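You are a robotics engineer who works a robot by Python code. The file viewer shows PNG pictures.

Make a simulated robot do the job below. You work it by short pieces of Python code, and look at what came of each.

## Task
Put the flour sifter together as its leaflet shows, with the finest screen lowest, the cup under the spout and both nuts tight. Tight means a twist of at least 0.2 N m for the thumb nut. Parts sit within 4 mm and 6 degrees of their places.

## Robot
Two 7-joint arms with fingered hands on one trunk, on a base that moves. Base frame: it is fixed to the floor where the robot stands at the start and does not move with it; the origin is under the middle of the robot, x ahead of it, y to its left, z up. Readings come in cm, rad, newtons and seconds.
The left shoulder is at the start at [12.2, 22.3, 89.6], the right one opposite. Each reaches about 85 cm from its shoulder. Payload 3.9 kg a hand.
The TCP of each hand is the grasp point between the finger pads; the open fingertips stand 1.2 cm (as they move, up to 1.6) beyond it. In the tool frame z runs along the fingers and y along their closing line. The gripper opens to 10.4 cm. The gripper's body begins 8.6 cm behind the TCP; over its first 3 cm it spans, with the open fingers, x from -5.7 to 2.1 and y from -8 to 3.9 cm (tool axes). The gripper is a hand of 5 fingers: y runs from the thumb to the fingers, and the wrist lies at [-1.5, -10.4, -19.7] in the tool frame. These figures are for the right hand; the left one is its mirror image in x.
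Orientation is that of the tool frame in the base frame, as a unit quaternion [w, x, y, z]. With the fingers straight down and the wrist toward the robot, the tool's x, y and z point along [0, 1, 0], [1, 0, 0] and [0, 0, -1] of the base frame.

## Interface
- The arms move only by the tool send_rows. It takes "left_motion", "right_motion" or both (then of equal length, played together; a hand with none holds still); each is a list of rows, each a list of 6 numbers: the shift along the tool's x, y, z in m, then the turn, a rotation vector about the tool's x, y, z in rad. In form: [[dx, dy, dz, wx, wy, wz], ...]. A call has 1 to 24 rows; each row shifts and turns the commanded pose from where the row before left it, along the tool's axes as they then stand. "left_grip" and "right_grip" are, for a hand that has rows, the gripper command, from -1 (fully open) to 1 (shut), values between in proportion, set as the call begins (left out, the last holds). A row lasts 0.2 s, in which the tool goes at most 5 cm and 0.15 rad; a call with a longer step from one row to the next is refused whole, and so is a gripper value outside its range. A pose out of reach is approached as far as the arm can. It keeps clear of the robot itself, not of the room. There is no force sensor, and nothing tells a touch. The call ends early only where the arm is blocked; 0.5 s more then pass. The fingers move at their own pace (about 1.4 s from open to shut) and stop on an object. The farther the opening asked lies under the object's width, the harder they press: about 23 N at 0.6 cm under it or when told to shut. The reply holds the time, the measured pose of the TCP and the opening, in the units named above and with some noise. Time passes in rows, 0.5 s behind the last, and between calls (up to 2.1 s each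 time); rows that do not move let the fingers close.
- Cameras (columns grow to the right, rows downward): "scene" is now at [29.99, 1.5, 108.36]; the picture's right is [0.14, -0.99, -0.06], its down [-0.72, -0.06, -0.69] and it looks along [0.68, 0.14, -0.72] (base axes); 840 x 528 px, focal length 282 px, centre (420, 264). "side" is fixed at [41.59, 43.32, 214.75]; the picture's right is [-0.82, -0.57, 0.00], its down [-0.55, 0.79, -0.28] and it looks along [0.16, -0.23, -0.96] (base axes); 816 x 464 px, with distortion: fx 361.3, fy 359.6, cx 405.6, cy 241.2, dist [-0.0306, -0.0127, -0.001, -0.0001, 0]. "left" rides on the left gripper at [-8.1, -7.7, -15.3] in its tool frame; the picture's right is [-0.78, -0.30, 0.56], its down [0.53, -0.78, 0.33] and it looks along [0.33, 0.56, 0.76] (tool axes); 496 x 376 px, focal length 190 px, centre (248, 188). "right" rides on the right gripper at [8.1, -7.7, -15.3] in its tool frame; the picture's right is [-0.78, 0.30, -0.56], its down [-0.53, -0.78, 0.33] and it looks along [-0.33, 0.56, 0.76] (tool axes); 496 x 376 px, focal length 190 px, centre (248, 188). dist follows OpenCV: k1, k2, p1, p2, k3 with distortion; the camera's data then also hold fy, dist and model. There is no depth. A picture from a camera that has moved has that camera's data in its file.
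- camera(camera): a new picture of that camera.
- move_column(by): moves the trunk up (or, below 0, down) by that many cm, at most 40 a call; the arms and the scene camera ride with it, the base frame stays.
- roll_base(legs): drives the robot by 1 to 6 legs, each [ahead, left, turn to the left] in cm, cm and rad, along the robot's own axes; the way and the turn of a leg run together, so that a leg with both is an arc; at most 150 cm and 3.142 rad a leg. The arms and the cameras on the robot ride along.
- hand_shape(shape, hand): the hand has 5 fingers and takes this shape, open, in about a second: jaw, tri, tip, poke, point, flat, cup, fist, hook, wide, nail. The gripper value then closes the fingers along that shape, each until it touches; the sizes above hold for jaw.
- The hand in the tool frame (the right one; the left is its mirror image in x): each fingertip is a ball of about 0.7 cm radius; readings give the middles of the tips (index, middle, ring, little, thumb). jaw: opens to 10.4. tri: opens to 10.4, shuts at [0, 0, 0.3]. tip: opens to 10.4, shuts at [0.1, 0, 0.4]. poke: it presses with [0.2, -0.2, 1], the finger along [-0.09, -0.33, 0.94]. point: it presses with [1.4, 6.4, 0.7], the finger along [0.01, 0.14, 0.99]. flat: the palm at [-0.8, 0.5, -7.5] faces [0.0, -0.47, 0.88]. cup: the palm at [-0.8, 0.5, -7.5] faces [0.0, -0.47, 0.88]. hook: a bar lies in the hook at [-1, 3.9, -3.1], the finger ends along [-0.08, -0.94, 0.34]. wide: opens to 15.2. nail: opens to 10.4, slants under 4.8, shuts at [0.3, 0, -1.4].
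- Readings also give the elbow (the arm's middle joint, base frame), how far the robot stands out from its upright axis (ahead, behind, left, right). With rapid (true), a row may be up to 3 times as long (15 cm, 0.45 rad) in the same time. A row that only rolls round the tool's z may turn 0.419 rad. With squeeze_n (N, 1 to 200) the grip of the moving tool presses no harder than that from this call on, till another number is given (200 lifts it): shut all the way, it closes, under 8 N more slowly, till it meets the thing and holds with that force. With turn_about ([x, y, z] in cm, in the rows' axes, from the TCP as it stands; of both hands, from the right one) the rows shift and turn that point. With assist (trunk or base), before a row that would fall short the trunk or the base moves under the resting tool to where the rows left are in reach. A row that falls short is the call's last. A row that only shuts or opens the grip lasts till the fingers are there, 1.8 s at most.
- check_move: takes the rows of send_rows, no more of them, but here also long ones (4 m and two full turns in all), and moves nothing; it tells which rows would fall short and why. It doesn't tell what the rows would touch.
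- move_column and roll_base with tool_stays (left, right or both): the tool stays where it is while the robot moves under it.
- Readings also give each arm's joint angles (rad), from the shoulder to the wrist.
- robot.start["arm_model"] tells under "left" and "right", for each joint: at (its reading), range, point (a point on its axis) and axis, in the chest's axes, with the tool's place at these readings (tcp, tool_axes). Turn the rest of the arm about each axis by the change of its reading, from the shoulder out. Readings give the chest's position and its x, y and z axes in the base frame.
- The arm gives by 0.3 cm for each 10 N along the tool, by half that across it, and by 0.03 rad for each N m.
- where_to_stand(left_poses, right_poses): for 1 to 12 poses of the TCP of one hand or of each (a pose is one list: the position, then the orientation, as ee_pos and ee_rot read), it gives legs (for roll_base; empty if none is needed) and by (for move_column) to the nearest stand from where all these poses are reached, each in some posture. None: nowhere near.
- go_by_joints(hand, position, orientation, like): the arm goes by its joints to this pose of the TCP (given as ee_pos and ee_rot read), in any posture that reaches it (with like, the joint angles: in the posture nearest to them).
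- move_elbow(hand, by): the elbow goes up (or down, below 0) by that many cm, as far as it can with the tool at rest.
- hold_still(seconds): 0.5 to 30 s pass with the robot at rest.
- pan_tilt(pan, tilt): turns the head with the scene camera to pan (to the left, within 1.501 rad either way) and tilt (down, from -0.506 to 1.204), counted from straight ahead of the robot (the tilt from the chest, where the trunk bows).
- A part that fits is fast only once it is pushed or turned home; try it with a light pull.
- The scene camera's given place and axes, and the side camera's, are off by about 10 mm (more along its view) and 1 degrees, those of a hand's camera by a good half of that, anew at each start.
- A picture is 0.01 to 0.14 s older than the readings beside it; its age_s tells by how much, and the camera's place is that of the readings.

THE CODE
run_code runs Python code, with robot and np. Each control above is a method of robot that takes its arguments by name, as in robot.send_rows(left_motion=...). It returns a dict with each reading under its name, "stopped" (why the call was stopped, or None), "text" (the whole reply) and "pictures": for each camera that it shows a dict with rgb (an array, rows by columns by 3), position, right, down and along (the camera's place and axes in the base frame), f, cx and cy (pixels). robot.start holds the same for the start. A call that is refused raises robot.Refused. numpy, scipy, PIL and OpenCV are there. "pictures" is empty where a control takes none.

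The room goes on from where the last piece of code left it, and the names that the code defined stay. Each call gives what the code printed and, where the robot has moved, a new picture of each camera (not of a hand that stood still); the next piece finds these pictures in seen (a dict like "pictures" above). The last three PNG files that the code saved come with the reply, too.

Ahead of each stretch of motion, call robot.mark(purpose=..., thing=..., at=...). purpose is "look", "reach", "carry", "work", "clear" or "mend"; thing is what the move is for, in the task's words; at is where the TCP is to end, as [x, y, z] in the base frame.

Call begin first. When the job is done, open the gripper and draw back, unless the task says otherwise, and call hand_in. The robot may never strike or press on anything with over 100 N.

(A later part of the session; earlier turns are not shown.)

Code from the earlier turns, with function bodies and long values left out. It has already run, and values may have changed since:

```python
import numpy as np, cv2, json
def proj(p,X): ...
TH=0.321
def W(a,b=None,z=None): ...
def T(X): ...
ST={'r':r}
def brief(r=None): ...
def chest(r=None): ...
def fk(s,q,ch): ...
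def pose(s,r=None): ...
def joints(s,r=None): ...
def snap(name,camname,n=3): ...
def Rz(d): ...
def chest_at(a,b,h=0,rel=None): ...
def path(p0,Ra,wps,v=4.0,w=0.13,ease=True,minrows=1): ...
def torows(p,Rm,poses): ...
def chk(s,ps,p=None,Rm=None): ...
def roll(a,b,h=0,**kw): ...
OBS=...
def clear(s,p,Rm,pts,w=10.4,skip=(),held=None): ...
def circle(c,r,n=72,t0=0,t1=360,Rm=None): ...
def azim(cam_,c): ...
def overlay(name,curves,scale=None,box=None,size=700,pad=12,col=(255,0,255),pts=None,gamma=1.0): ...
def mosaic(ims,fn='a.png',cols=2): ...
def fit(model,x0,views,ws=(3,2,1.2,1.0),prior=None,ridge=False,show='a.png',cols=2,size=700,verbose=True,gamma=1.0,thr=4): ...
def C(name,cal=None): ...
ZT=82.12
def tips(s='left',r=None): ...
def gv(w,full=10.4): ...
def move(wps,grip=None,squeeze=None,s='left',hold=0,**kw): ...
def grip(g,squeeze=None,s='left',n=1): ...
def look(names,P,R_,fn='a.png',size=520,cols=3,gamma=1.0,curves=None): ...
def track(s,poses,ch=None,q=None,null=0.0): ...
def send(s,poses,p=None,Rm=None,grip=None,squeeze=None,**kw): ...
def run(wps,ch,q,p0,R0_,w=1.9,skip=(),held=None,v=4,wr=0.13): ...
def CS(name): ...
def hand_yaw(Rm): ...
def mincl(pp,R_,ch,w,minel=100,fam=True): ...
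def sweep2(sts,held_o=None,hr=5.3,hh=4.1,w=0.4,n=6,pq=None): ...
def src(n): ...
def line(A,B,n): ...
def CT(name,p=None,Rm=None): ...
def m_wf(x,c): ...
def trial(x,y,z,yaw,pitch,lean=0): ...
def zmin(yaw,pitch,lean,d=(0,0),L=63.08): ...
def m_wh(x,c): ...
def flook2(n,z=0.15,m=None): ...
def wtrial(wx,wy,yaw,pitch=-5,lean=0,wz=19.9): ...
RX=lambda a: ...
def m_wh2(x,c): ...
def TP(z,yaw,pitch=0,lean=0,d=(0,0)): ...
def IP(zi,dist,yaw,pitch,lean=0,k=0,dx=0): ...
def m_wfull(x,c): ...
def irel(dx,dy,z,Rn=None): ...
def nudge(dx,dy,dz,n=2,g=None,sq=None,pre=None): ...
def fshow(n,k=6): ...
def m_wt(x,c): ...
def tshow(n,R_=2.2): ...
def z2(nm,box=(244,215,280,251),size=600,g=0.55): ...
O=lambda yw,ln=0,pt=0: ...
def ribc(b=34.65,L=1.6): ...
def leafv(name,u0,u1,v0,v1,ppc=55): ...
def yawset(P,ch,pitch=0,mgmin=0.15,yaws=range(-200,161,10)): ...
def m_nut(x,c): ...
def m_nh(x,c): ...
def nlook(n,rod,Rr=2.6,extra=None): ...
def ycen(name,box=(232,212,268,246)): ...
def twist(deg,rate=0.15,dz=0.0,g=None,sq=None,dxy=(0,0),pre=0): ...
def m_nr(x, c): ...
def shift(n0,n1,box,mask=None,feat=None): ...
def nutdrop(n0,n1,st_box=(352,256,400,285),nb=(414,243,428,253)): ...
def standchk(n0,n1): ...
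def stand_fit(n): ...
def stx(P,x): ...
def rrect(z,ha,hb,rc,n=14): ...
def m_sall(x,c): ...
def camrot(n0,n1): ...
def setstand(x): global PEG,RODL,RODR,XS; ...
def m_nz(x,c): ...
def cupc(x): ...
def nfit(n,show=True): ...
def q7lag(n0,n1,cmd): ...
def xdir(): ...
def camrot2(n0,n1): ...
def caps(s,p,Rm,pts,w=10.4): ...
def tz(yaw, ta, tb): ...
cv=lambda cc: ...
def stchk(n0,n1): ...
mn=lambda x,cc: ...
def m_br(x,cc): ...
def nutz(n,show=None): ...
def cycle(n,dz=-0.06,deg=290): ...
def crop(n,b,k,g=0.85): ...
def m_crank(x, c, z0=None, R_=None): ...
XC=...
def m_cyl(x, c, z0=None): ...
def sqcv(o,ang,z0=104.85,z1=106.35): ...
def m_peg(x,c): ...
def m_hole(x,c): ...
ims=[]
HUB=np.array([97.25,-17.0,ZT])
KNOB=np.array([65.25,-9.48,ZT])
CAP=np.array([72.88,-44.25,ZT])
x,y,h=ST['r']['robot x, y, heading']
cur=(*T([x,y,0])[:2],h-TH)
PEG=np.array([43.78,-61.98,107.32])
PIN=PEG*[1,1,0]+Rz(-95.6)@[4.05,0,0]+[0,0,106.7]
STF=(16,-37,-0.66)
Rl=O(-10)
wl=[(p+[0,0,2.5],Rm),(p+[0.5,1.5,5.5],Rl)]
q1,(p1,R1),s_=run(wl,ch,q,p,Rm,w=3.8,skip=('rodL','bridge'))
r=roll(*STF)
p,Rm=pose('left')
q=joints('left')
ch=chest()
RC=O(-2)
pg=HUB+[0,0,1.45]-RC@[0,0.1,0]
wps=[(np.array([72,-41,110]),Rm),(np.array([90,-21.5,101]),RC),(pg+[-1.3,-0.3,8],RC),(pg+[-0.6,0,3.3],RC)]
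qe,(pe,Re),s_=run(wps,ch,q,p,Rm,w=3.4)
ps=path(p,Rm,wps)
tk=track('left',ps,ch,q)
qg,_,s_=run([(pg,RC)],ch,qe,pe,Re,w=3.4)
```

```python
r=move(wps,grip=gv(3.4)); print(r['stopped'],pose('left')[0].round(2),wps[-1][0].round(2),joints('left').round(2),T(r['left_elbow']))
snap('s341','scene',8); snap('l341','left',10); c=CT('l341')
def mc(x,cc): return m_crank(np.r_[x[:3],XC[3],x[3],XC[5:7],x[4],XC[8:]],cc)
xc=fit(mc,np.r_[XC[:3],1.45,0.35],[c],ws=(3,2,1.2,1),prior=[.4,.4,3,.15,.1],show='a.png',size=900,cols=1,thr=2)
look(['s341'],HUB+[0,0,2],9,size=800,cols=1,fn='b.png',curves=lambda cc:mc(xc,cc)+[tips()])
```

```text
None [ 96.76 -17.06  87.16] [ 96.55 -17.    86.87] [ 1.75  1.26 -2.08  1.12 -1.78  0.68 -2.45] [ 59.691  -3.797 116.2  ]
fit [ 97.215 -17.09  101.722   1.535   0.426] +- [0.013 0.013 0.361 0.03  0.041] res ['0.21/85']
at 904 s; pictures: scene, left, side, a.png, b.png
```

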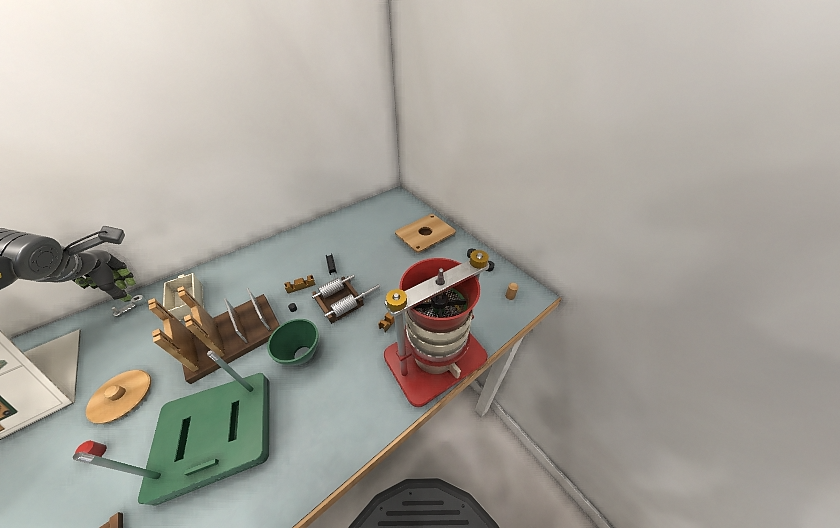

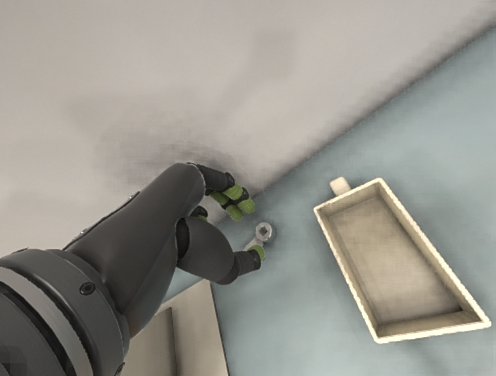

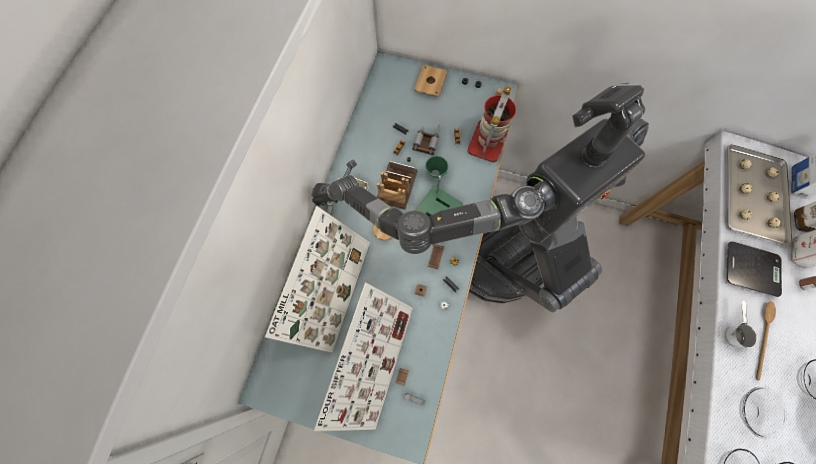

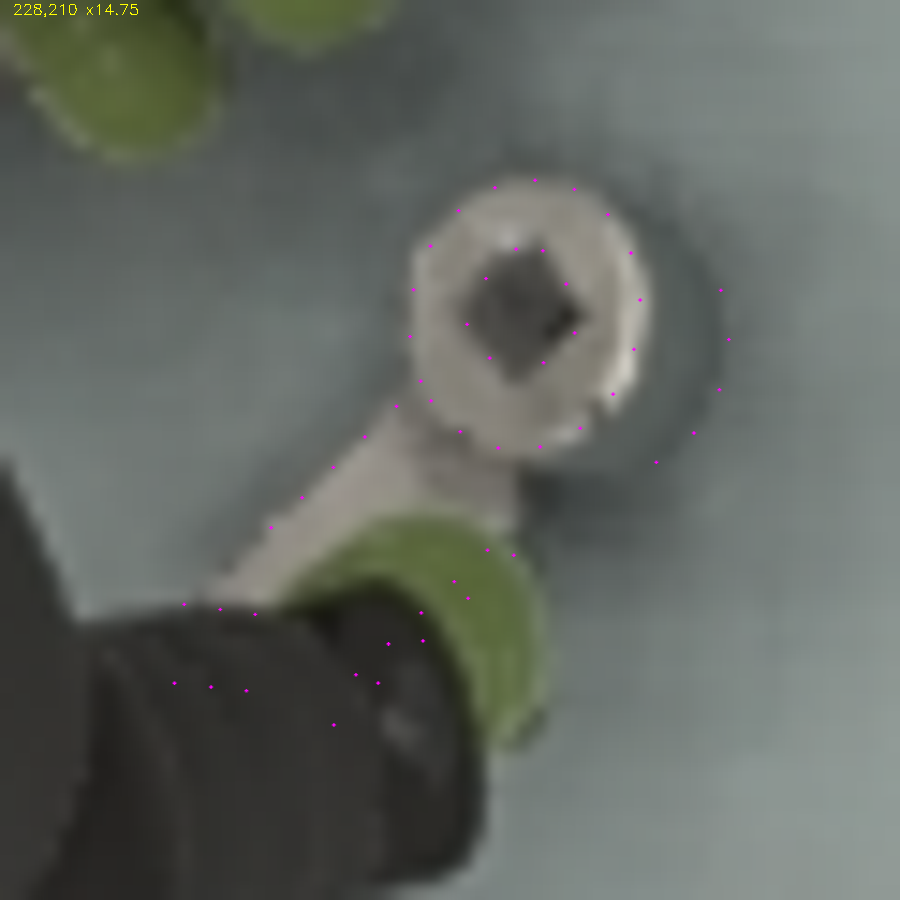

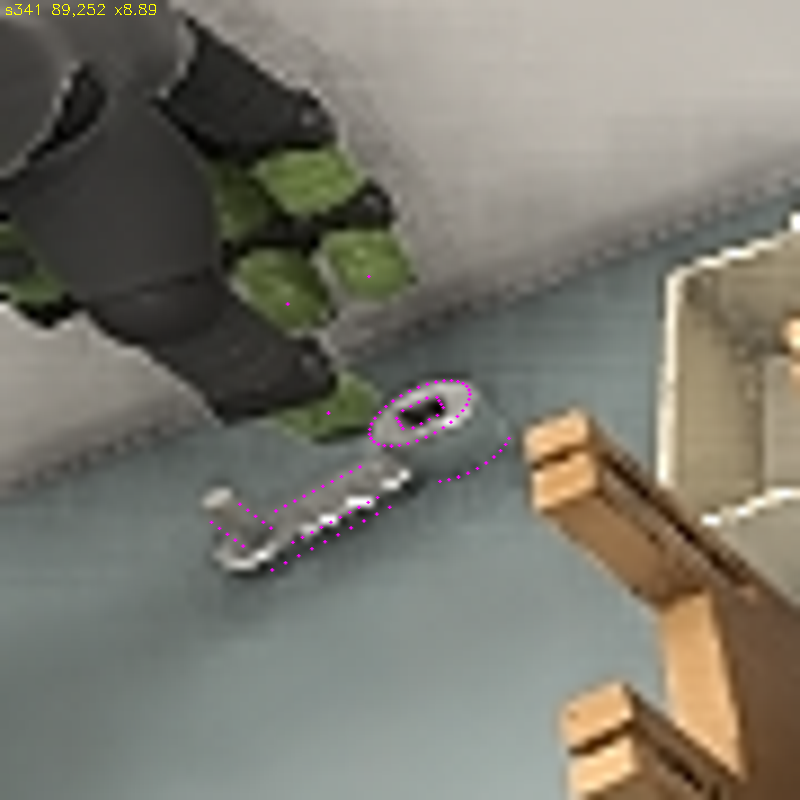

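```python
HUB=np.array([97.22,-17.08,ZT]); pg=HUB+[0,0,1.45]-RC@[0,0.08,0]
pc,Rc=wps[-1]; pm=pose('left')[0]; pc=0.7*pc+0.3*pm
ps=path(pc,Rc,[(pg+[0,0,1.7],RC),(pg,RC)],v=0.8); r=send('left',ps,pc,Rc); p,Rm=pose('left'); print(r['stopped'],p.round(2),pg.round(2))
snap('l342','left',10); c=CT('l342')
def m_hub(x,cc,R_=None):
    # top centre xyz, angle
    R0_=Rz(x[3]) if R_ is None else R_@Rz(x[3]); o=np.array(x[:3]); F=lambda P:np.asarray(P,float)@R0_.T+o; az=azim(cc,o)-x[3]; h=0.45
    out=[F(circle([0,0,0],1.08,36)),F(circle([0,0,-1.5],1.08,10,az-30,az+45))]
    for p0,p1 in (((h,-h),(h,h)),((-h,-h),(-h,h)),((-h,h),(h,h)),((-h,-h),(h,-h))):
        p0=np.array(p0);p1=np.array(p1); out.append(F(line(np.r_[p0+(p1-p0)*.2,0],np.r_[p0+(p1-p0)*.8,0],4)))
    return out
xh=fit(m_hub,np.r_[HUB+[0,0,1.5],100.5],[c],ws=(3,2,1.2,1),prior=[.4,.4,.1,2],show='a.png',size=800,cols=1,thr=2)
print('hub top in tool',(Rm.T@(xh[:3]-p)).round(2),r['left_fingertips'])
```

```text
None [ 97.23 -17.06  83.86] [ 97.14 -17.08  83.57]
fit [ 97.09  -17.1    83.809 100.98 ] +- [0.033 0.034 0.066 1.768] res ['0.27/62']
hub top in tool [-0.04 -0.14  0.05] [[-0.79, 2.36, 0.42], [0.85, 2.37, 0.37], [2.56, -0.68, -5.48], [3.57, -0.92, -6.25], [0.01, -2.53, 0.39]]
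at 906 s; pictures: scene, left, side, a.png
```

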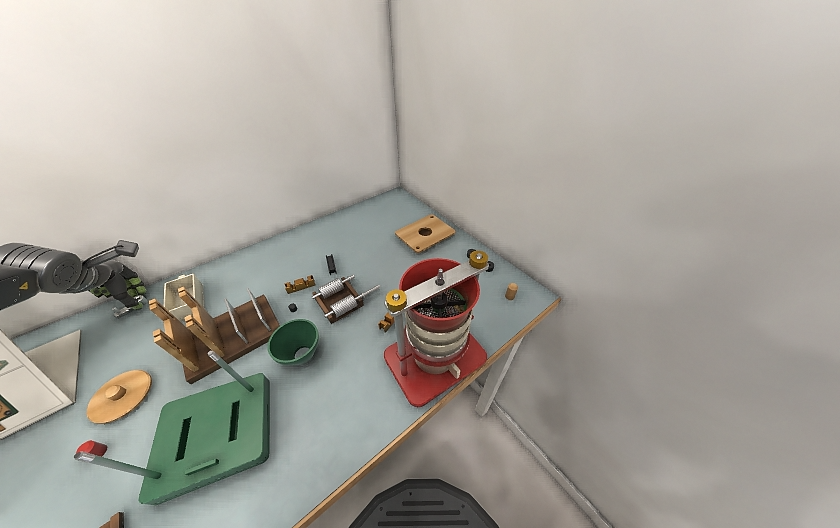

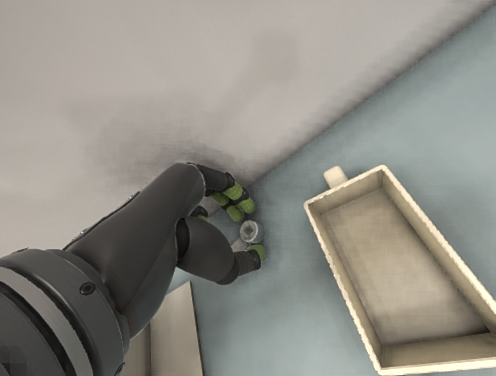

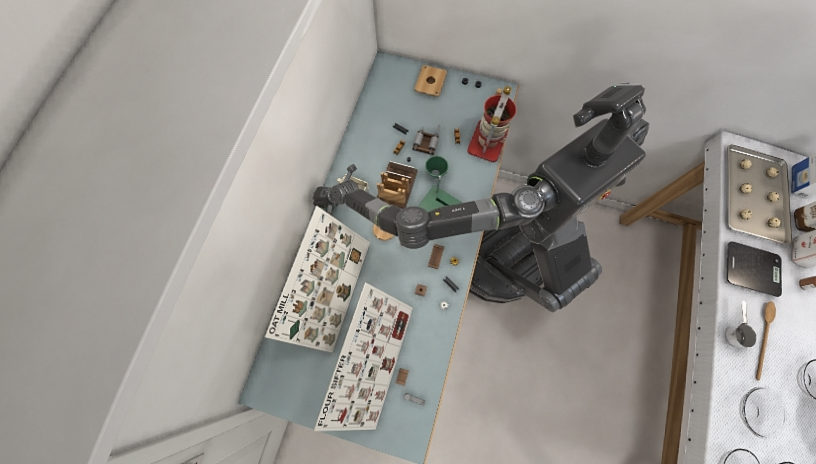

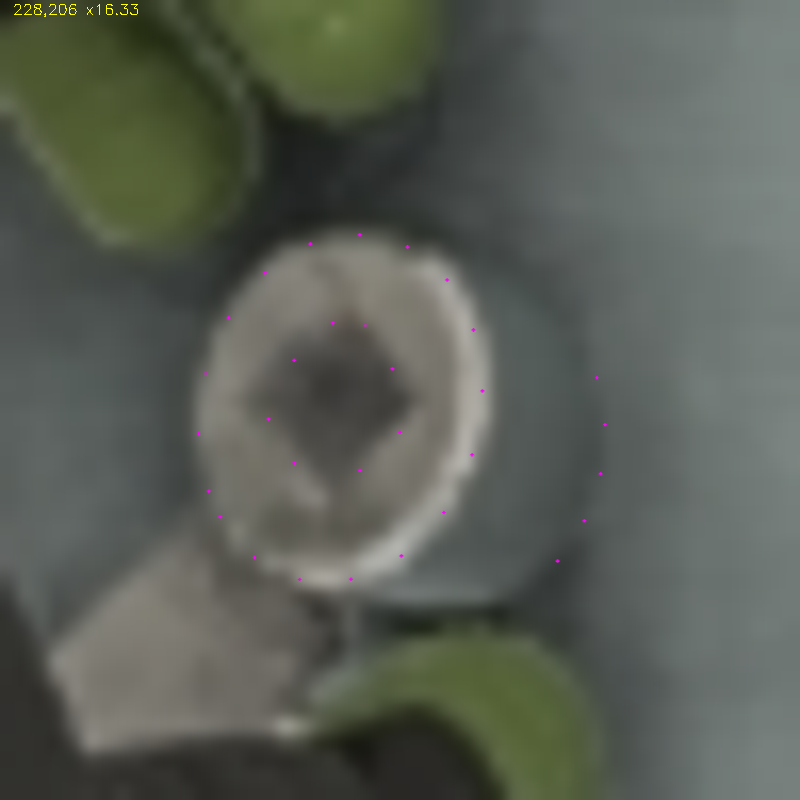

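```python
def m_hub2(x,cc,R_=None,HR=1.115,HH=1.5,h=0.46):
    R0_=Rz(x[3]) if R_ is None else R_@Rz(x[3]); o=np.array(x[:3]); F=lambda P:np.asarray(P,float)@R0_.T+o; az=azim(cc,o)-x[3]
    out=[F(circle([0,0,0],HR,36)),F(circle([0,0,-HH],HR,10,az-30,az+45))]
    for p0,p1 in (((h,-h),(h,h)),((-h,-h),(-h,h)),((-h,h),(h,h)),((-h,-h),(h,-h))):
        p0=np.array(p0);p1=np.array(p1); out.append(F(line(np.r_[p0+(p1-p0)*.2,0],np.r_[p0+(p1-p0)*.8,0],4)))
    return out
xh=fit(m_hub2,np.r_[HUB+[0,0,1.5],100.5],[c],ws=(3,2,1.2,1),prior=[.4,.4,.05,2],show=None,thr=2); e=Rm.T@(xh[:3]-p); print(e.round(2))
pt=p+Rm@np.array([e[0],e[1]-0.08,0])+[0,0,-0.33]
r=move([(pt,Rm)],grip=gv(2.8),hold=1); print(pose('left')[0].round(2),pt.round(2))
r=grip(1,12,n=2); p,Rm=pose('left'); print(p.round(2))
snap('l343','left',10); c=CT('l343'); xh=fit(m_hub2,xh,[c],ws=(3,2,1.2,1),prior=[.4,.4,.05,2],show='a.png',size=700,thr=2); HT=Rm.T@(xh[:3]-p); RG=Rm.copy(); print('hub top in tool',HT.round(2))
```

```text
fit [ 97.184 -17.003  83.619 100.903] +- [0.022 0.023 0.043 1.753] res ['0.18/62']
[ 0.06 -0.05  0.24]
[ 97.15 -16.95  83.29] [ 97.1  -17.    83.53]
width 1.5 [[-0.94, 1.53, 0.35], [0.77, 1.3, 0.39], [2.42, -0.73, -5.8], [3.6, -0.83, -6.43], [0.01, -1.69, 0.31]]
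[ 97.13 -16.92  83.28]
fit [ 97.072 -17.126  83.603 100.163] +- [0.023 0.024 0.043 1.841] res ['0.24/60']
hub top in tool [-0.21 -0.05 -0.32]
at 908 s; pictures: scene, left, side, a.png
```

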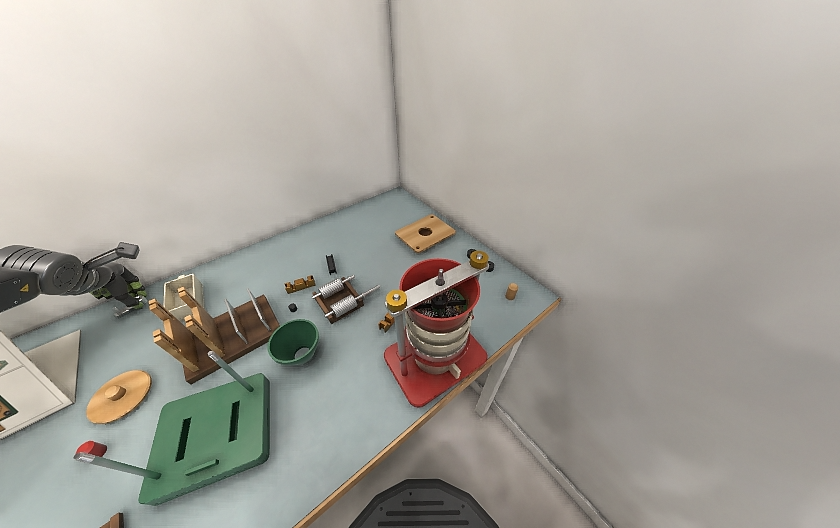

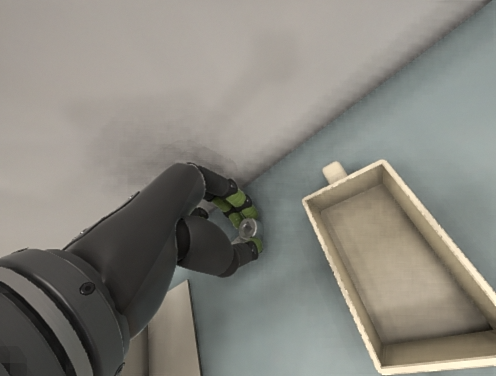

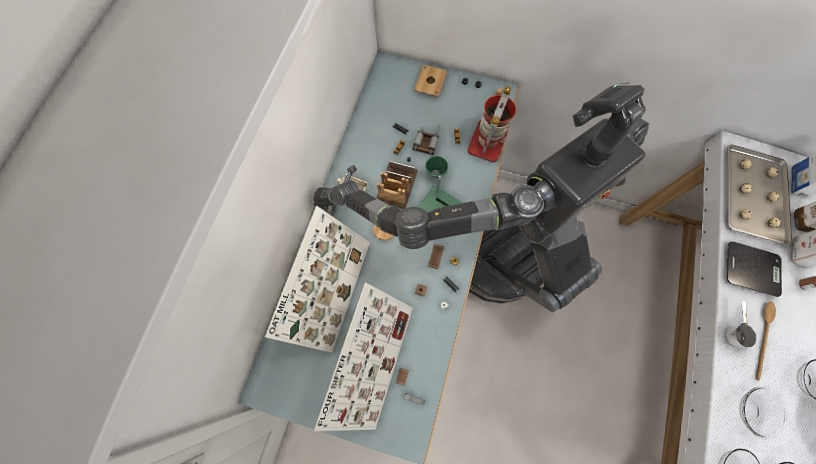

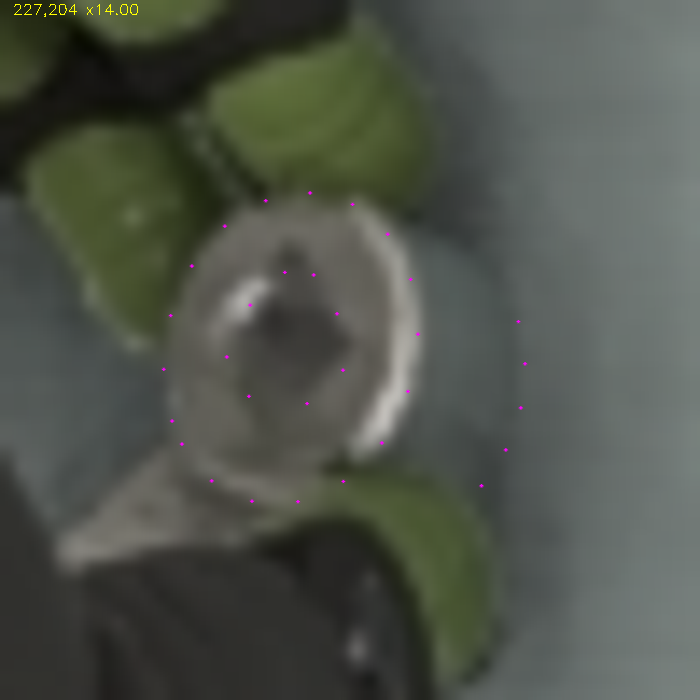

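```python
robot.mark(purpose='carry',thing='crank',at=W(PEG[0],PEG[1],106.2).tolist())
r=move([(p+[-0.1,0,1.3],Rm),(p+[-1.0,-0.2,5.0],Rm)],v=1.1); p,Rm=pose('left'); print(r['left_width'],r['left_fingertips'],p.round(2))
snap('s344','scene',10); snap('l344','left',10); c=CT('l344'); cs=CS('s344')
HT=np.array([-0.12,0.0,-0.18]); CANG=100.3-hand_yaw(RG)
def crank_pts(o,R_,cc):
    return m_crank(np.r_[0,0,0,1.115,1.5,4.9,0.78,0.43,4.08,0.3,2.0,0.46],dict(cc,position=R_.T@(cc['position']-o)+[0,0,1.5]),z0=0)
def crank_w(o,R_,cc): return [(k-[0,0,1.5])@R_.T+o for k in crank_pts(o,R_,cc)]
o=p+Rm@HT; Rk=Rz(hand_yaw(Rm)+CANG)
look([c,cs],o+[0,1.5,-0.7],4,size=800,cols=2,gamma=0.8,curves=lambda cc:crank_w(o,Rk,cc))
```

```text
1.46 [[-0.94, 1.41, 0.44], [0.91, 1.16, 0.31], [2.5, -0.35, -6.68], [3.71, -0.5, -7.08], [-0.01, -1.58, 0.26]] [ 96.03 -17.07  88.37]
at 910 s; pictures: scene, left, side, a.png
```

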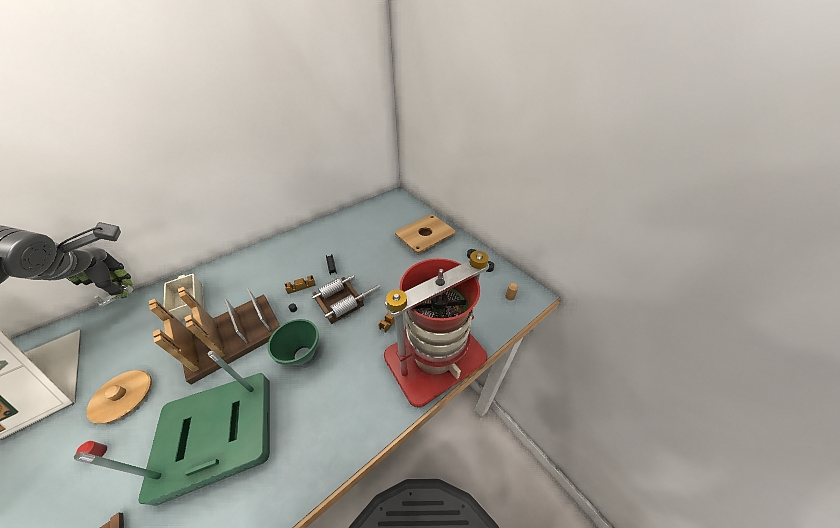

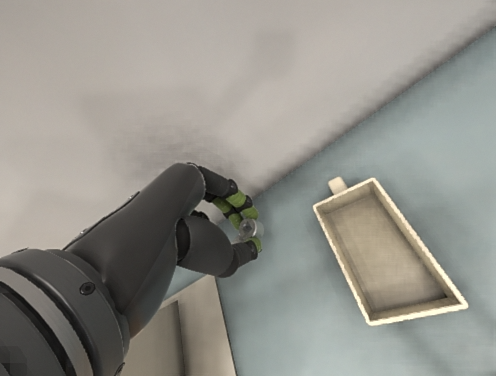

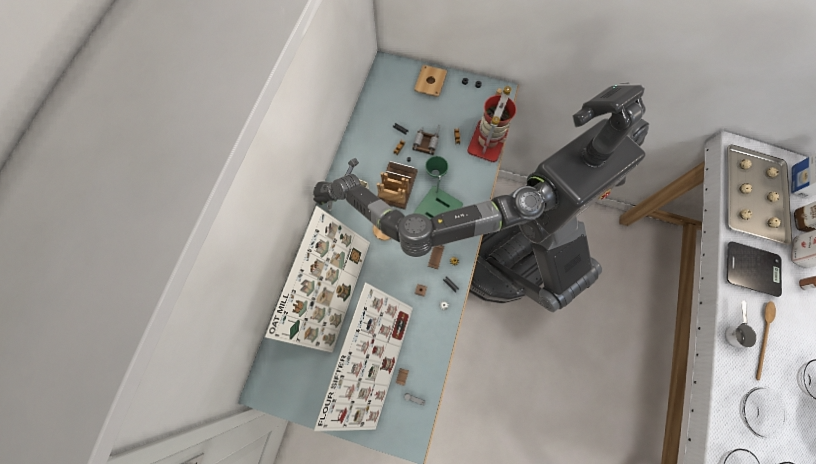

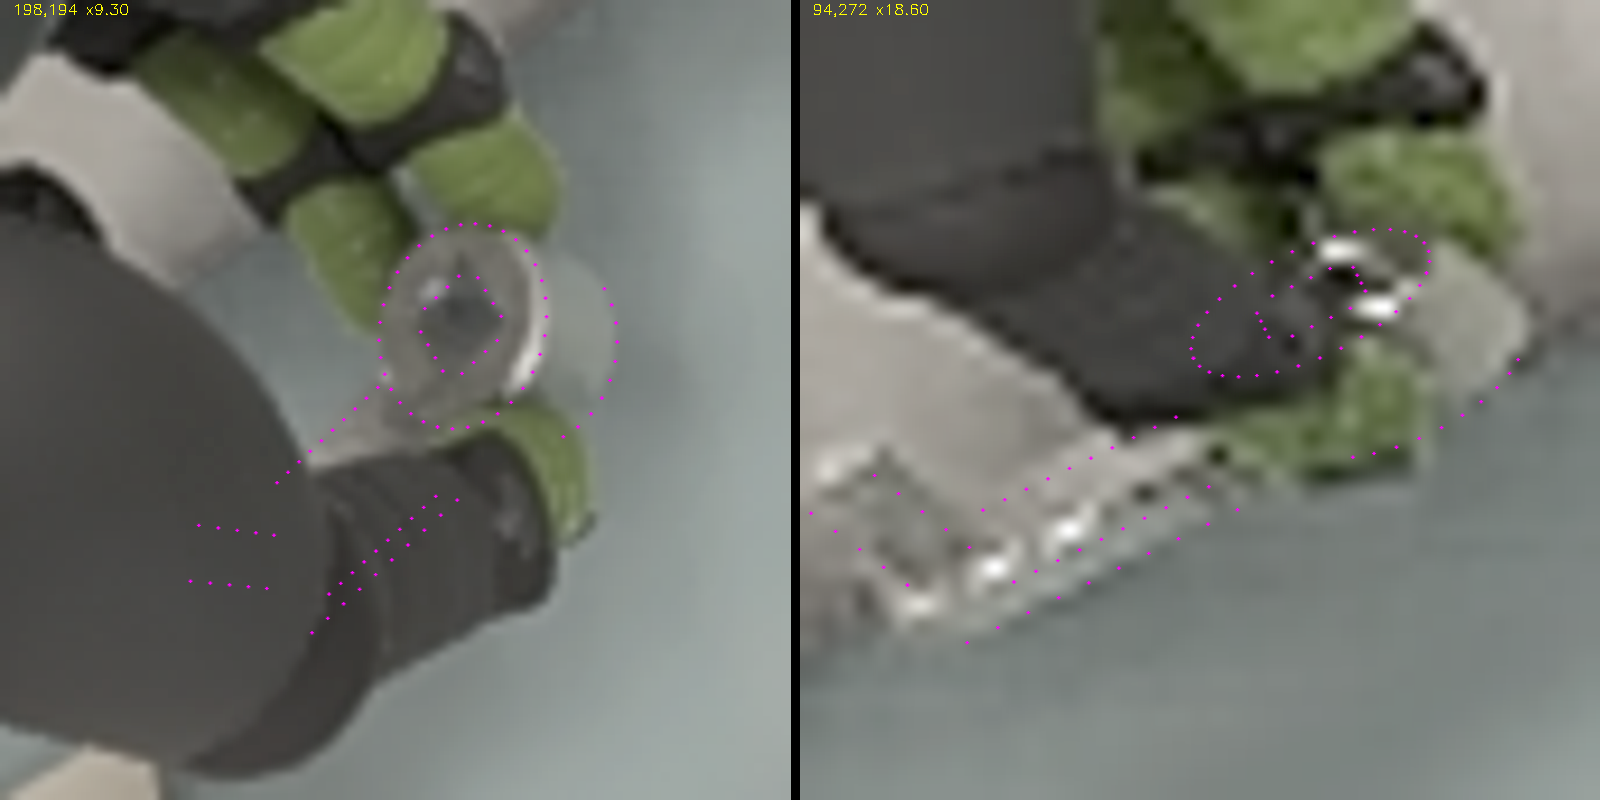

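```python
YT=-121.5-CANG+360; RT=O(YT); HB=HT+np.array([0,0,1.5]); ph=PEG+[0,0,1.0]-RT@HB; print(YT,ph)
wps=[(np.array([92.5,-20,99]),O(2)),(np.array([80,-32,107]),O(35)),(np.array([64,-47,110.5]),O(85)),(np.array([50,-58.5,111.3]),O(125)),(ph+[0.5,0.3,1.3],RT),(ph,RT)]
ch=chest(); q=joints('left')
qe,(pe,Re),s_=run(wps,ch,q,p,Rm,w=2,wr=0.14); print(s_)
ps=path(p,Rm,wps,v=4,w=0.14); tk=track('left',ps,ch,q); print([('%.1f %s-%s'%clear('left',pp,R_,t[2],2)[0]) for (pp,R_),t in zip(ps,tk)]); print(np.array([t[0] for t in tk]).round(2))
print(robot.check_move(left_motion=torows(p,Rm,ps[1::2]+([ps[-1]] if len(ps)%2 else [])))['text'].split('\nleft fingertips')[0][:600]); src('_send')
```

```text
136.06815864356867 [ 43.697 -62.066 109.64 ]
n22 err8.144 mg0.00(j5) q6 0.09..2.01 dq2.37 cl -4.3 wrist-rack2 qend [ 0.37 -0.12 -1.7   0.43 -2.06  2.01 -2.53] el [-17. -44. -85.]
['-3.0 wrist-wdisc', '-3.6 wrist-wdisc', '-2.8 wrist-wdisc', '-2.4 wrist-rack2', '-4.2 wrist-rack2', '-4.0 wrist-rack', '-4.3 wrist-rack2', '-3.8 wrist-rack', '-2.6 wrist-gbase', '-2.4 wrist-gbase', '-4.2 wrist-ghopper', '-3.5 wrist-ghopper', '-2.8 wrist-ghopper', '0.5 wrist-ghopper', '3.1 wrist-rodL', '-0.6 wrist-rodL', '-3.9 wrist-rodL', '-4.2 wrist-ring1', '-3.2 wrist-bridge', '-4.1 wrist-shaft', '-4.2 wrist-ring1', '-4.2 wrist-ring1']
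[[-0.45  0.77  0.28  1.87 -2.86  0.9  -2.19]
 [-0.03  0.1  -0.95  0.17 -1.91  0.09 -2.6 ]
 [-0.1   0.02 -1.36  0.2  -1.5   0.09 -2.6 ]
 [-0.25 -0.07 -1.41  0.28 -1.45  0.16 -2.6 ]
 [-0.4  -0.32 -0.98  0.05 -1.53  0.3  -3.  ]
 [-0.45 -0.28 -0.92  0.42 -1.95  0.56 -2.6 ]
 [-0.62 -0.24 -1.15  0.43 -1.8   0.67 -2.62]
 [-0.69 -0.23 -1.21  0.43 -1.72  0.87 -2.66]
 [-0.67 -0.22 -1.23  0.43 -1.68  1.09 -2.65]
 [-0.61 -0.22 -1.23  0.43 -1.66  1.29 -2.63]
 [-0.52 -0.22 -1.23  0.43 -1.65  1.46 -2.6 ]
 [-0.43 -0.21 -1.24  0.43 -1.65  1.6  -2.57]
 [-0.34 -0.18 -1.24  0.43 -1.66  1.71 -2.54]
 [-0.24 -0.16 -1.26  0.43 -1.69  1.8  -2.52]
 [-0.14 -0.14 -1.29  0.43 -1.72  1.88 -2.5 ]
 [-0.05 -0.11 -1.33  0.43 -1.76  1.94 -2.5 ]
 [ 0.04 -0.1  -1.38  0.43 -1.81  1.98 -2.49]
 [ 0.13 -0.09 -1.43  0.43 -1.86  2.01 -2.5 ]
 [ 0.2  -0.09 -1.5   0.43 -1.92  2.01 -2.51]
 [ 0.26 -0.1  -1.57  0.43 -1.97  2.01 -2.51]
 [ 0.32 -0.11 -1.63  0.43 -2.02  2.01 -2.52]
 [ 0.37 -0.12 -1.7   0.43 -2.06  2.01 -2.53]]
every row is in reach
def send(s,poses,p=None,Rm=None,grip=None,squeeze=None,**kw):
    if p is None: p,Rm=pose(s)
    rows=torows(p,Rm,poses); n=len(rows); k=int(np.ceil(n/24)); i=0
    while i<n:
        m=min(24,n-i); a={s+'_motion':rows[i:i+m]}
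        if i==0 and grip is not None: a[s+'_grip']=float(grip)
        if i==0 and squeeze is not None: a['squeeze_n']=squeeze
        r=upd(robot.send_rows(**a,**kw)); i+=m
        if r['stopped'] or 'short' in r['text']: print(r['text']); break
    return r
at 910 s; pictures: scene, side
```

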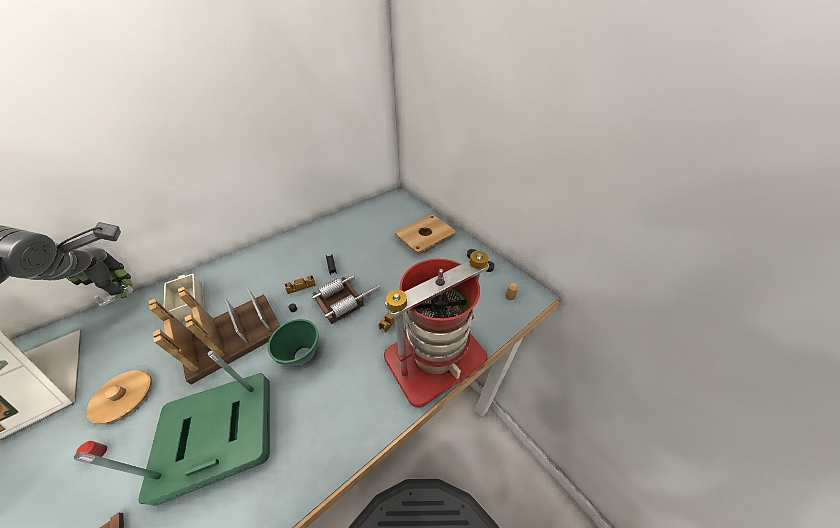

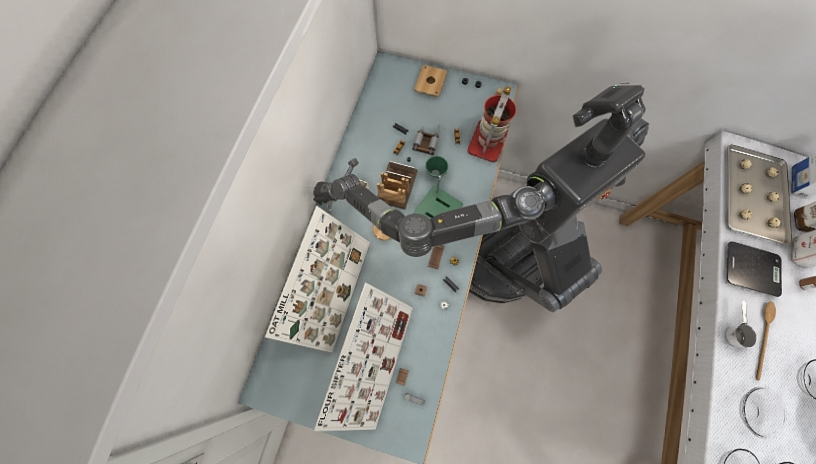

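```python
RT=Rz(np.degrees(TH)); print(RT.round(3))
import types
mine={'RC','RG','RN2','NT','NAX','HT','HB','CAP','KNOB','HUB','PIN','XC','XK','XP','ROD','NZ','A','B','D','im','mn','mc','crop','cycle','tz','YT','CANG','CRK','Rk','Rl','Rb','Rh','Rn','Rc','Re','R1','R2','STF','names','res','cur','cv','cl','rows','sp','oc','pT','e','a','n','h','x','y','o','c','cs','d','sd','off'}
def names_(co):
    s=set(co.co_names)
    for k in co.co_consts:
        if isinstance(k,types.CodeType): s|=names_(k)
    return s
for k,v in list(globals().items()):
    if isinstance(v,types.FunctionType) and v.__globals__ is globals():
        hit=names_(v.__code__)&mine
        if hit: print(k,hit)
print(pose('left')[0],p,chest()[0])
RTH=O(YT); ph=PEG+[0,0,1.0]-RTH@HB
wps=[(np.array([92.5,-20,99]),O(2)),(np.array([80,-32,107]),O(35)),(np.array([64,-47,110.5]),O(85)),(np.array([50,-58.5,111.3]),O(125)),(ph+[0.5,0.3,1.3],RTH),(ph,RTH)]
ch=chest(); q=joints('left')
qe,(pe,Re),s_=run(wps,ch,q,p,Rm,w=2,wr=0.14); print(s_)
ps=path(p,Rm,wps,v=4,w=0.14); tk=track('left',ps,ch,q); print([('%.1f %s-%s'%clear('left',pp,R_,t[2],2)[0]) for (pp,R_),t in zip(ps,tk)]); print(np.array([t[0] for t in tk])[::2].round(2)); print(chk('left',ps))
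```

```text
[[ 0.949 -0.316  0.   ]
 [ 0.316  0.949  0.   ]
 [ 0.     0.     1.   ]]
save {'crop'}
run_ba {'x'}
overlay {'crop'}
fit {'x'}
fun {'n'}
m_stand {'HUB'}
run_ba2 {'x'}
fitcam {'x'}
fp {'Rc'}
at {'off'}
joint_left {'x'}
about {'HUB'}
refB {'HUB'}
z2 {'crop'}
m_r1h {'HUB'}
tie {'x'}
zoom {'crop'}
wz {'crop'}
tshow {'B'}
shift {'x'}
camrot {'x'}
cv {'NT'}
nutz {'NZ'}
mc {'XC'}
[ 96.029 -17.071  88.37 ] [ 96.029 -17.071  88.37 ] [ 14.852 -35.868 115.85 ]
n22 err0.000 mg0.00(j6) q6 0.80..2.01 dq0.21 cl 1.3 thumb-shaft qend [ 2.28 -0.11 -2.21  1.15 -0.19  1.8   0.81] el [ 49. -41. 135.]
['2.6 palmM-wallB', '3.7 palmI-wallB', '5.1 palmI-wallB', '6.8 palmI-wallB', '9.2 palmI-wallB', '9.8 thumb-rack', '10.0 thumb-rack', '11.0 ring-rack', '11.8 ring-rack', '13.4 ring-rack', '14.9 ring-rack', '16.4 ring-rack', '16.3 ring-grodR', '16.8 ring-grodR', '16.7 thumb-hopper', '13.5 little-rodL', '10.7 little-rodL', '8.0 ring-rodL', '5.6 ring-rodL', '4.1 ring-shaft', '2.4 ring-shaft', '1.3 thumb-shaft']
[[ 1.86  1.3  -2.08  1.22 -1.84  0.8  -2.41]
 [ 2.04  1.35 -2.03  1.38 -1.93  1.07 -2.31]
 [ 2.13  1.3  -2.    1.57 -2.03  1.37 -1.97]
 [ 2.17  1.16 -1.97  1.71 -2.    1.68 -1.56]
 [ 2.16  0.97 -1.93  1.73 -1.85  1.93 -1.16]
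 [ 2.25  0.74 -2.05  1.67 -1.55  2.   -0.75]
 [ 2.31  0.5  -2.16  1.55 -1.21  2.01 -0.41]
 [ 2.32  0.3  -2.22  1.42 -0.91  2.01 -0.12]
 [ 2.31  0.14 -2.23  1.28 -0.64  2.01  0.19]
 [ 2.29  0.02 -2.22  1.17 -0.4   1.96  0.5 ]
 [ 2.3  -0.09 -2.2   1.14 -0.2   1.84  0.8 ]]
every row is in reach
at 910 s; pictures: scene, side
```

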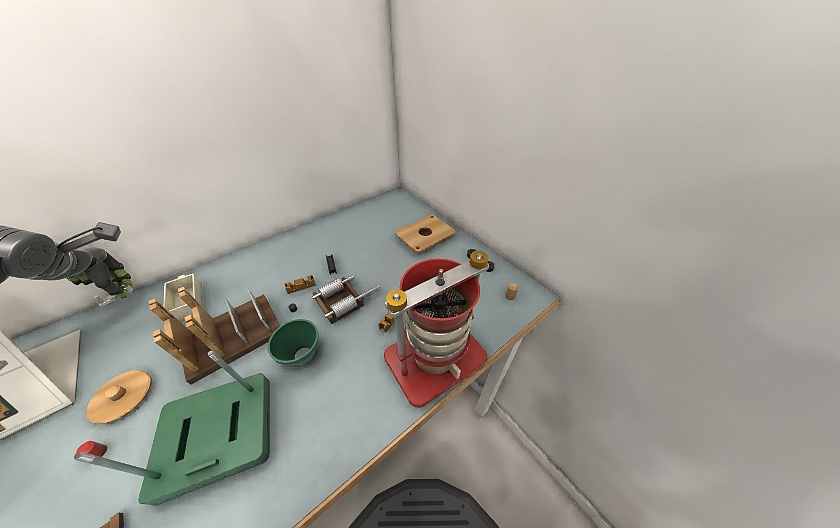

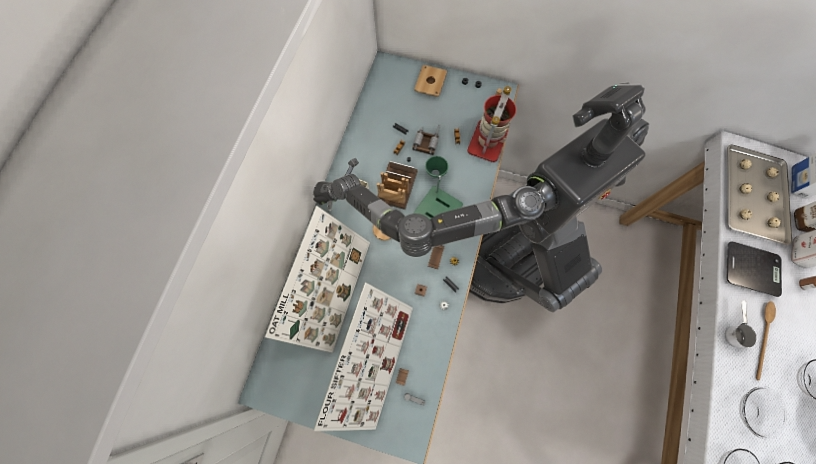

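```python
wps=[(np.array([92.5,-20,97]),O(3)),(np.array([81,-32,102]),O(38)),(np.array([67,-47,104.5]),O(85)),(np.array([55,-56,109.8]),O(122)),(ph+[2.2,1.2,1.6],RTH),(ph,RTH)]
qe,(pe,Re),s_=run(wps,ch,q,p,Rm,w=2,wr=0.14); print(s_)
ps=path(p,Rm,wps,v=4,w=0.14); tk=track('left',ps,ch,q); cl_=[clear('left',pp,R_,t[2],2,(),(np.array([0,0,1.0]),np.array([4.4,-1,1.0]),0.9))[0] for (pp,R_),t in zip(ps,tk)]; print(['%.1f %s-%s'%c_ for c_ in cl_]); t_=chk('left',ps); print(t_,len(ps))
if 'every row' in t_ and min(c_[0] for c_ in cl_[:-2])>1.5:
    r=send('left',ps,p,Rm); p,Rm=pose('left'); print(r['stopped'],p.round(2),ph.round(2),hand_yaw(Rm),r['left_width'],r['left_fingertips'],joints('left').round(2))
    snap('s345','scene',10); snap('l345','left',10); c=CT('l345'); cs=CS('s345'); o=p+Rm@HT; Rk=Rz(hand_yaw(Rm)+CANG)
    look([c,cs],(o+PEG)/2+[-0.5,-1,0],4.5,size=900,cols=2,gamma=0.8,curves=lambda cc:crank_w(o,Rk,cc)+[circle(PEG,0.28,8),circle(np.r_[PEG[:2],104.81],0.65,12)])
```

```text
n22 err0.000 mg0.00(j6) q6 0.81..2.01 dq0.23 cl 1.3 thumb-shaft qend [ 2.23 -0.07 -2.11  1.15 -0.27  1.81  0.88] el [ 51. -40. 134.]
['2.8 palmM-wallB', '4.1 palmI-wallB', '5.8 palmI-wallB', '7.9 palmI-wallB', '7.2 held-rack', '4.9 held-rack', '4.9 held-rack', '5.9 held-rack', '7.5 held-rack', '9.6 held-rack', '11.9 held-rack2', '13.0 held-rack2', '14.1 held-ghopper', '14.6 held-hopper', '11.4 held-hopper', '8.6 held-hopper', '6.3 held-hopper', '4.8 held-hopper', '4.4 held-shaft', '2.3 held-shaft', '1.4 held-shaft', '0.0 held-shaft']
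every row is in reach 22
None [ 43.57 -62.46 109.96] [ 43.7  -62.07 109.64] 136.12855447899165 1.37 [[-0.74, 1.37, 0.42], [0.85, 1.14, 0.33], [2.5, -0.35, -6.68], [3.71, -0.5, -7.08], [-0.01, -1.58, 0.26]] [ 2.19 -0.04 -2.02  1.15 -0.34  1.83  0.94]
at 915 s; pictures: scene, left, side, a.png
```

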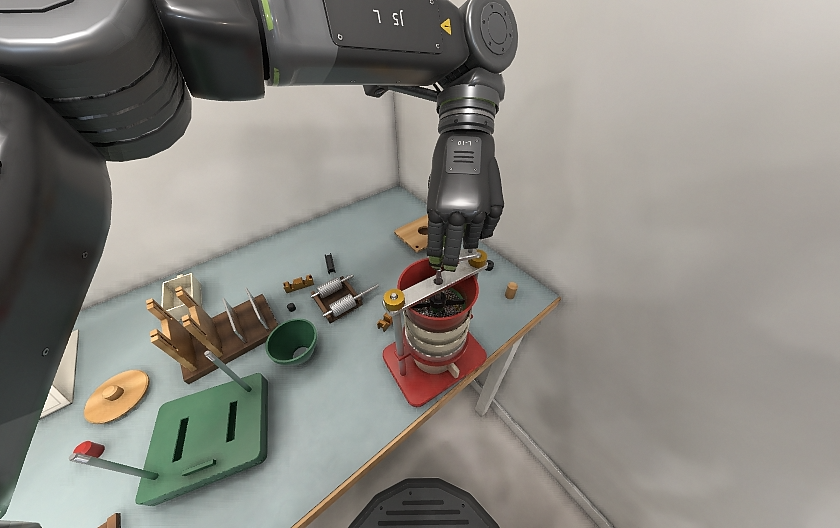

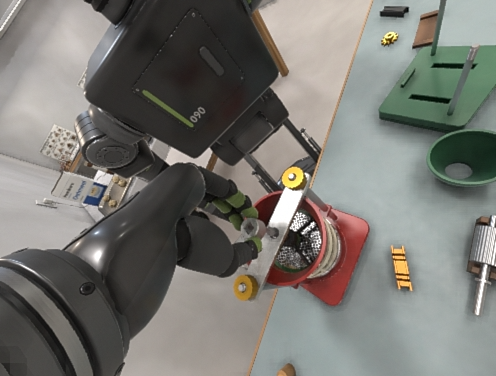

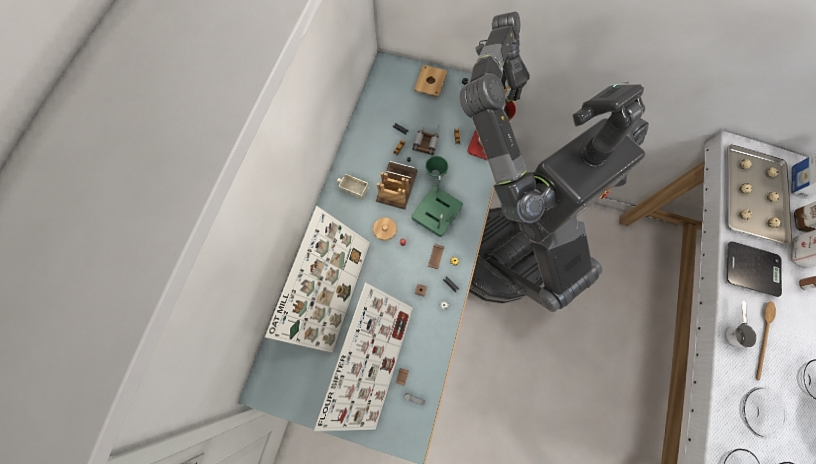

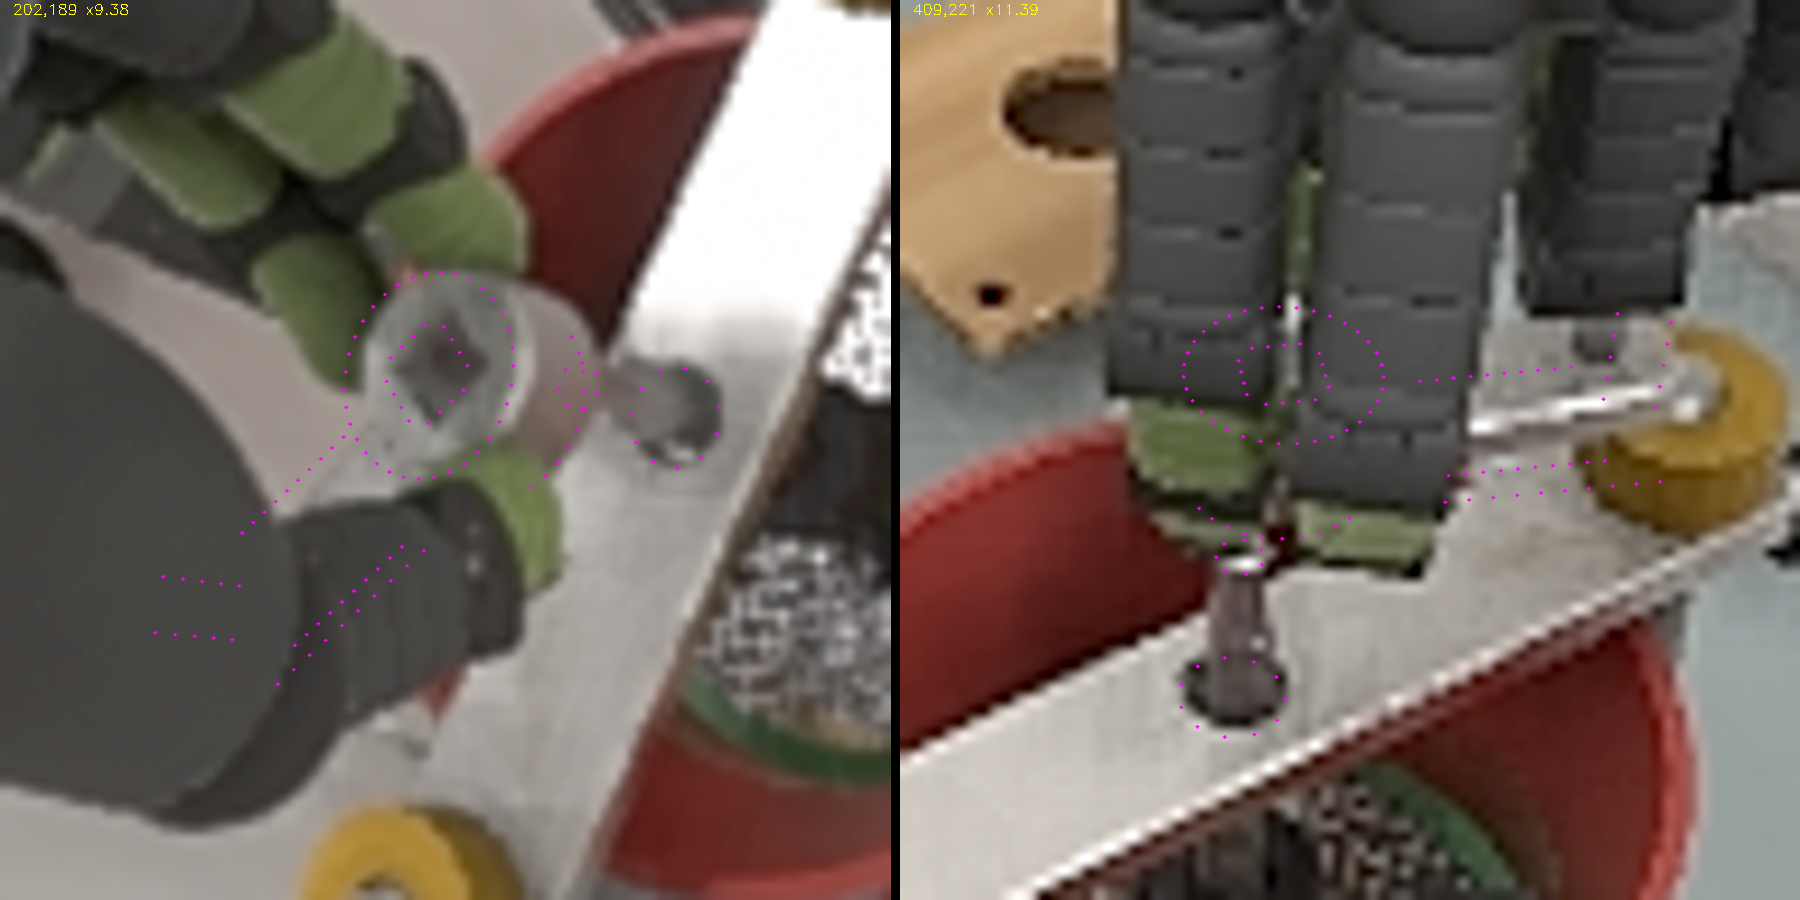

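```python
snap('s346','scene',20); snap('l346','left',20); c=CT('l346'); cs=CS('s346')
ims=[overlay(n,[np.zeros((2,3))],box=(222,205,278,261),size=800,gamma=0.9) for n in ('l344','l346')]; mosaic(ims,'a.png',2)
mosaic([overlay('s346',[np.zeros((2,3))],box=(425,232,495,290),size=1300,gamma=0.9)],'b.png',1)
```

```text
at 915 s; pictures: a.png, b.png
```

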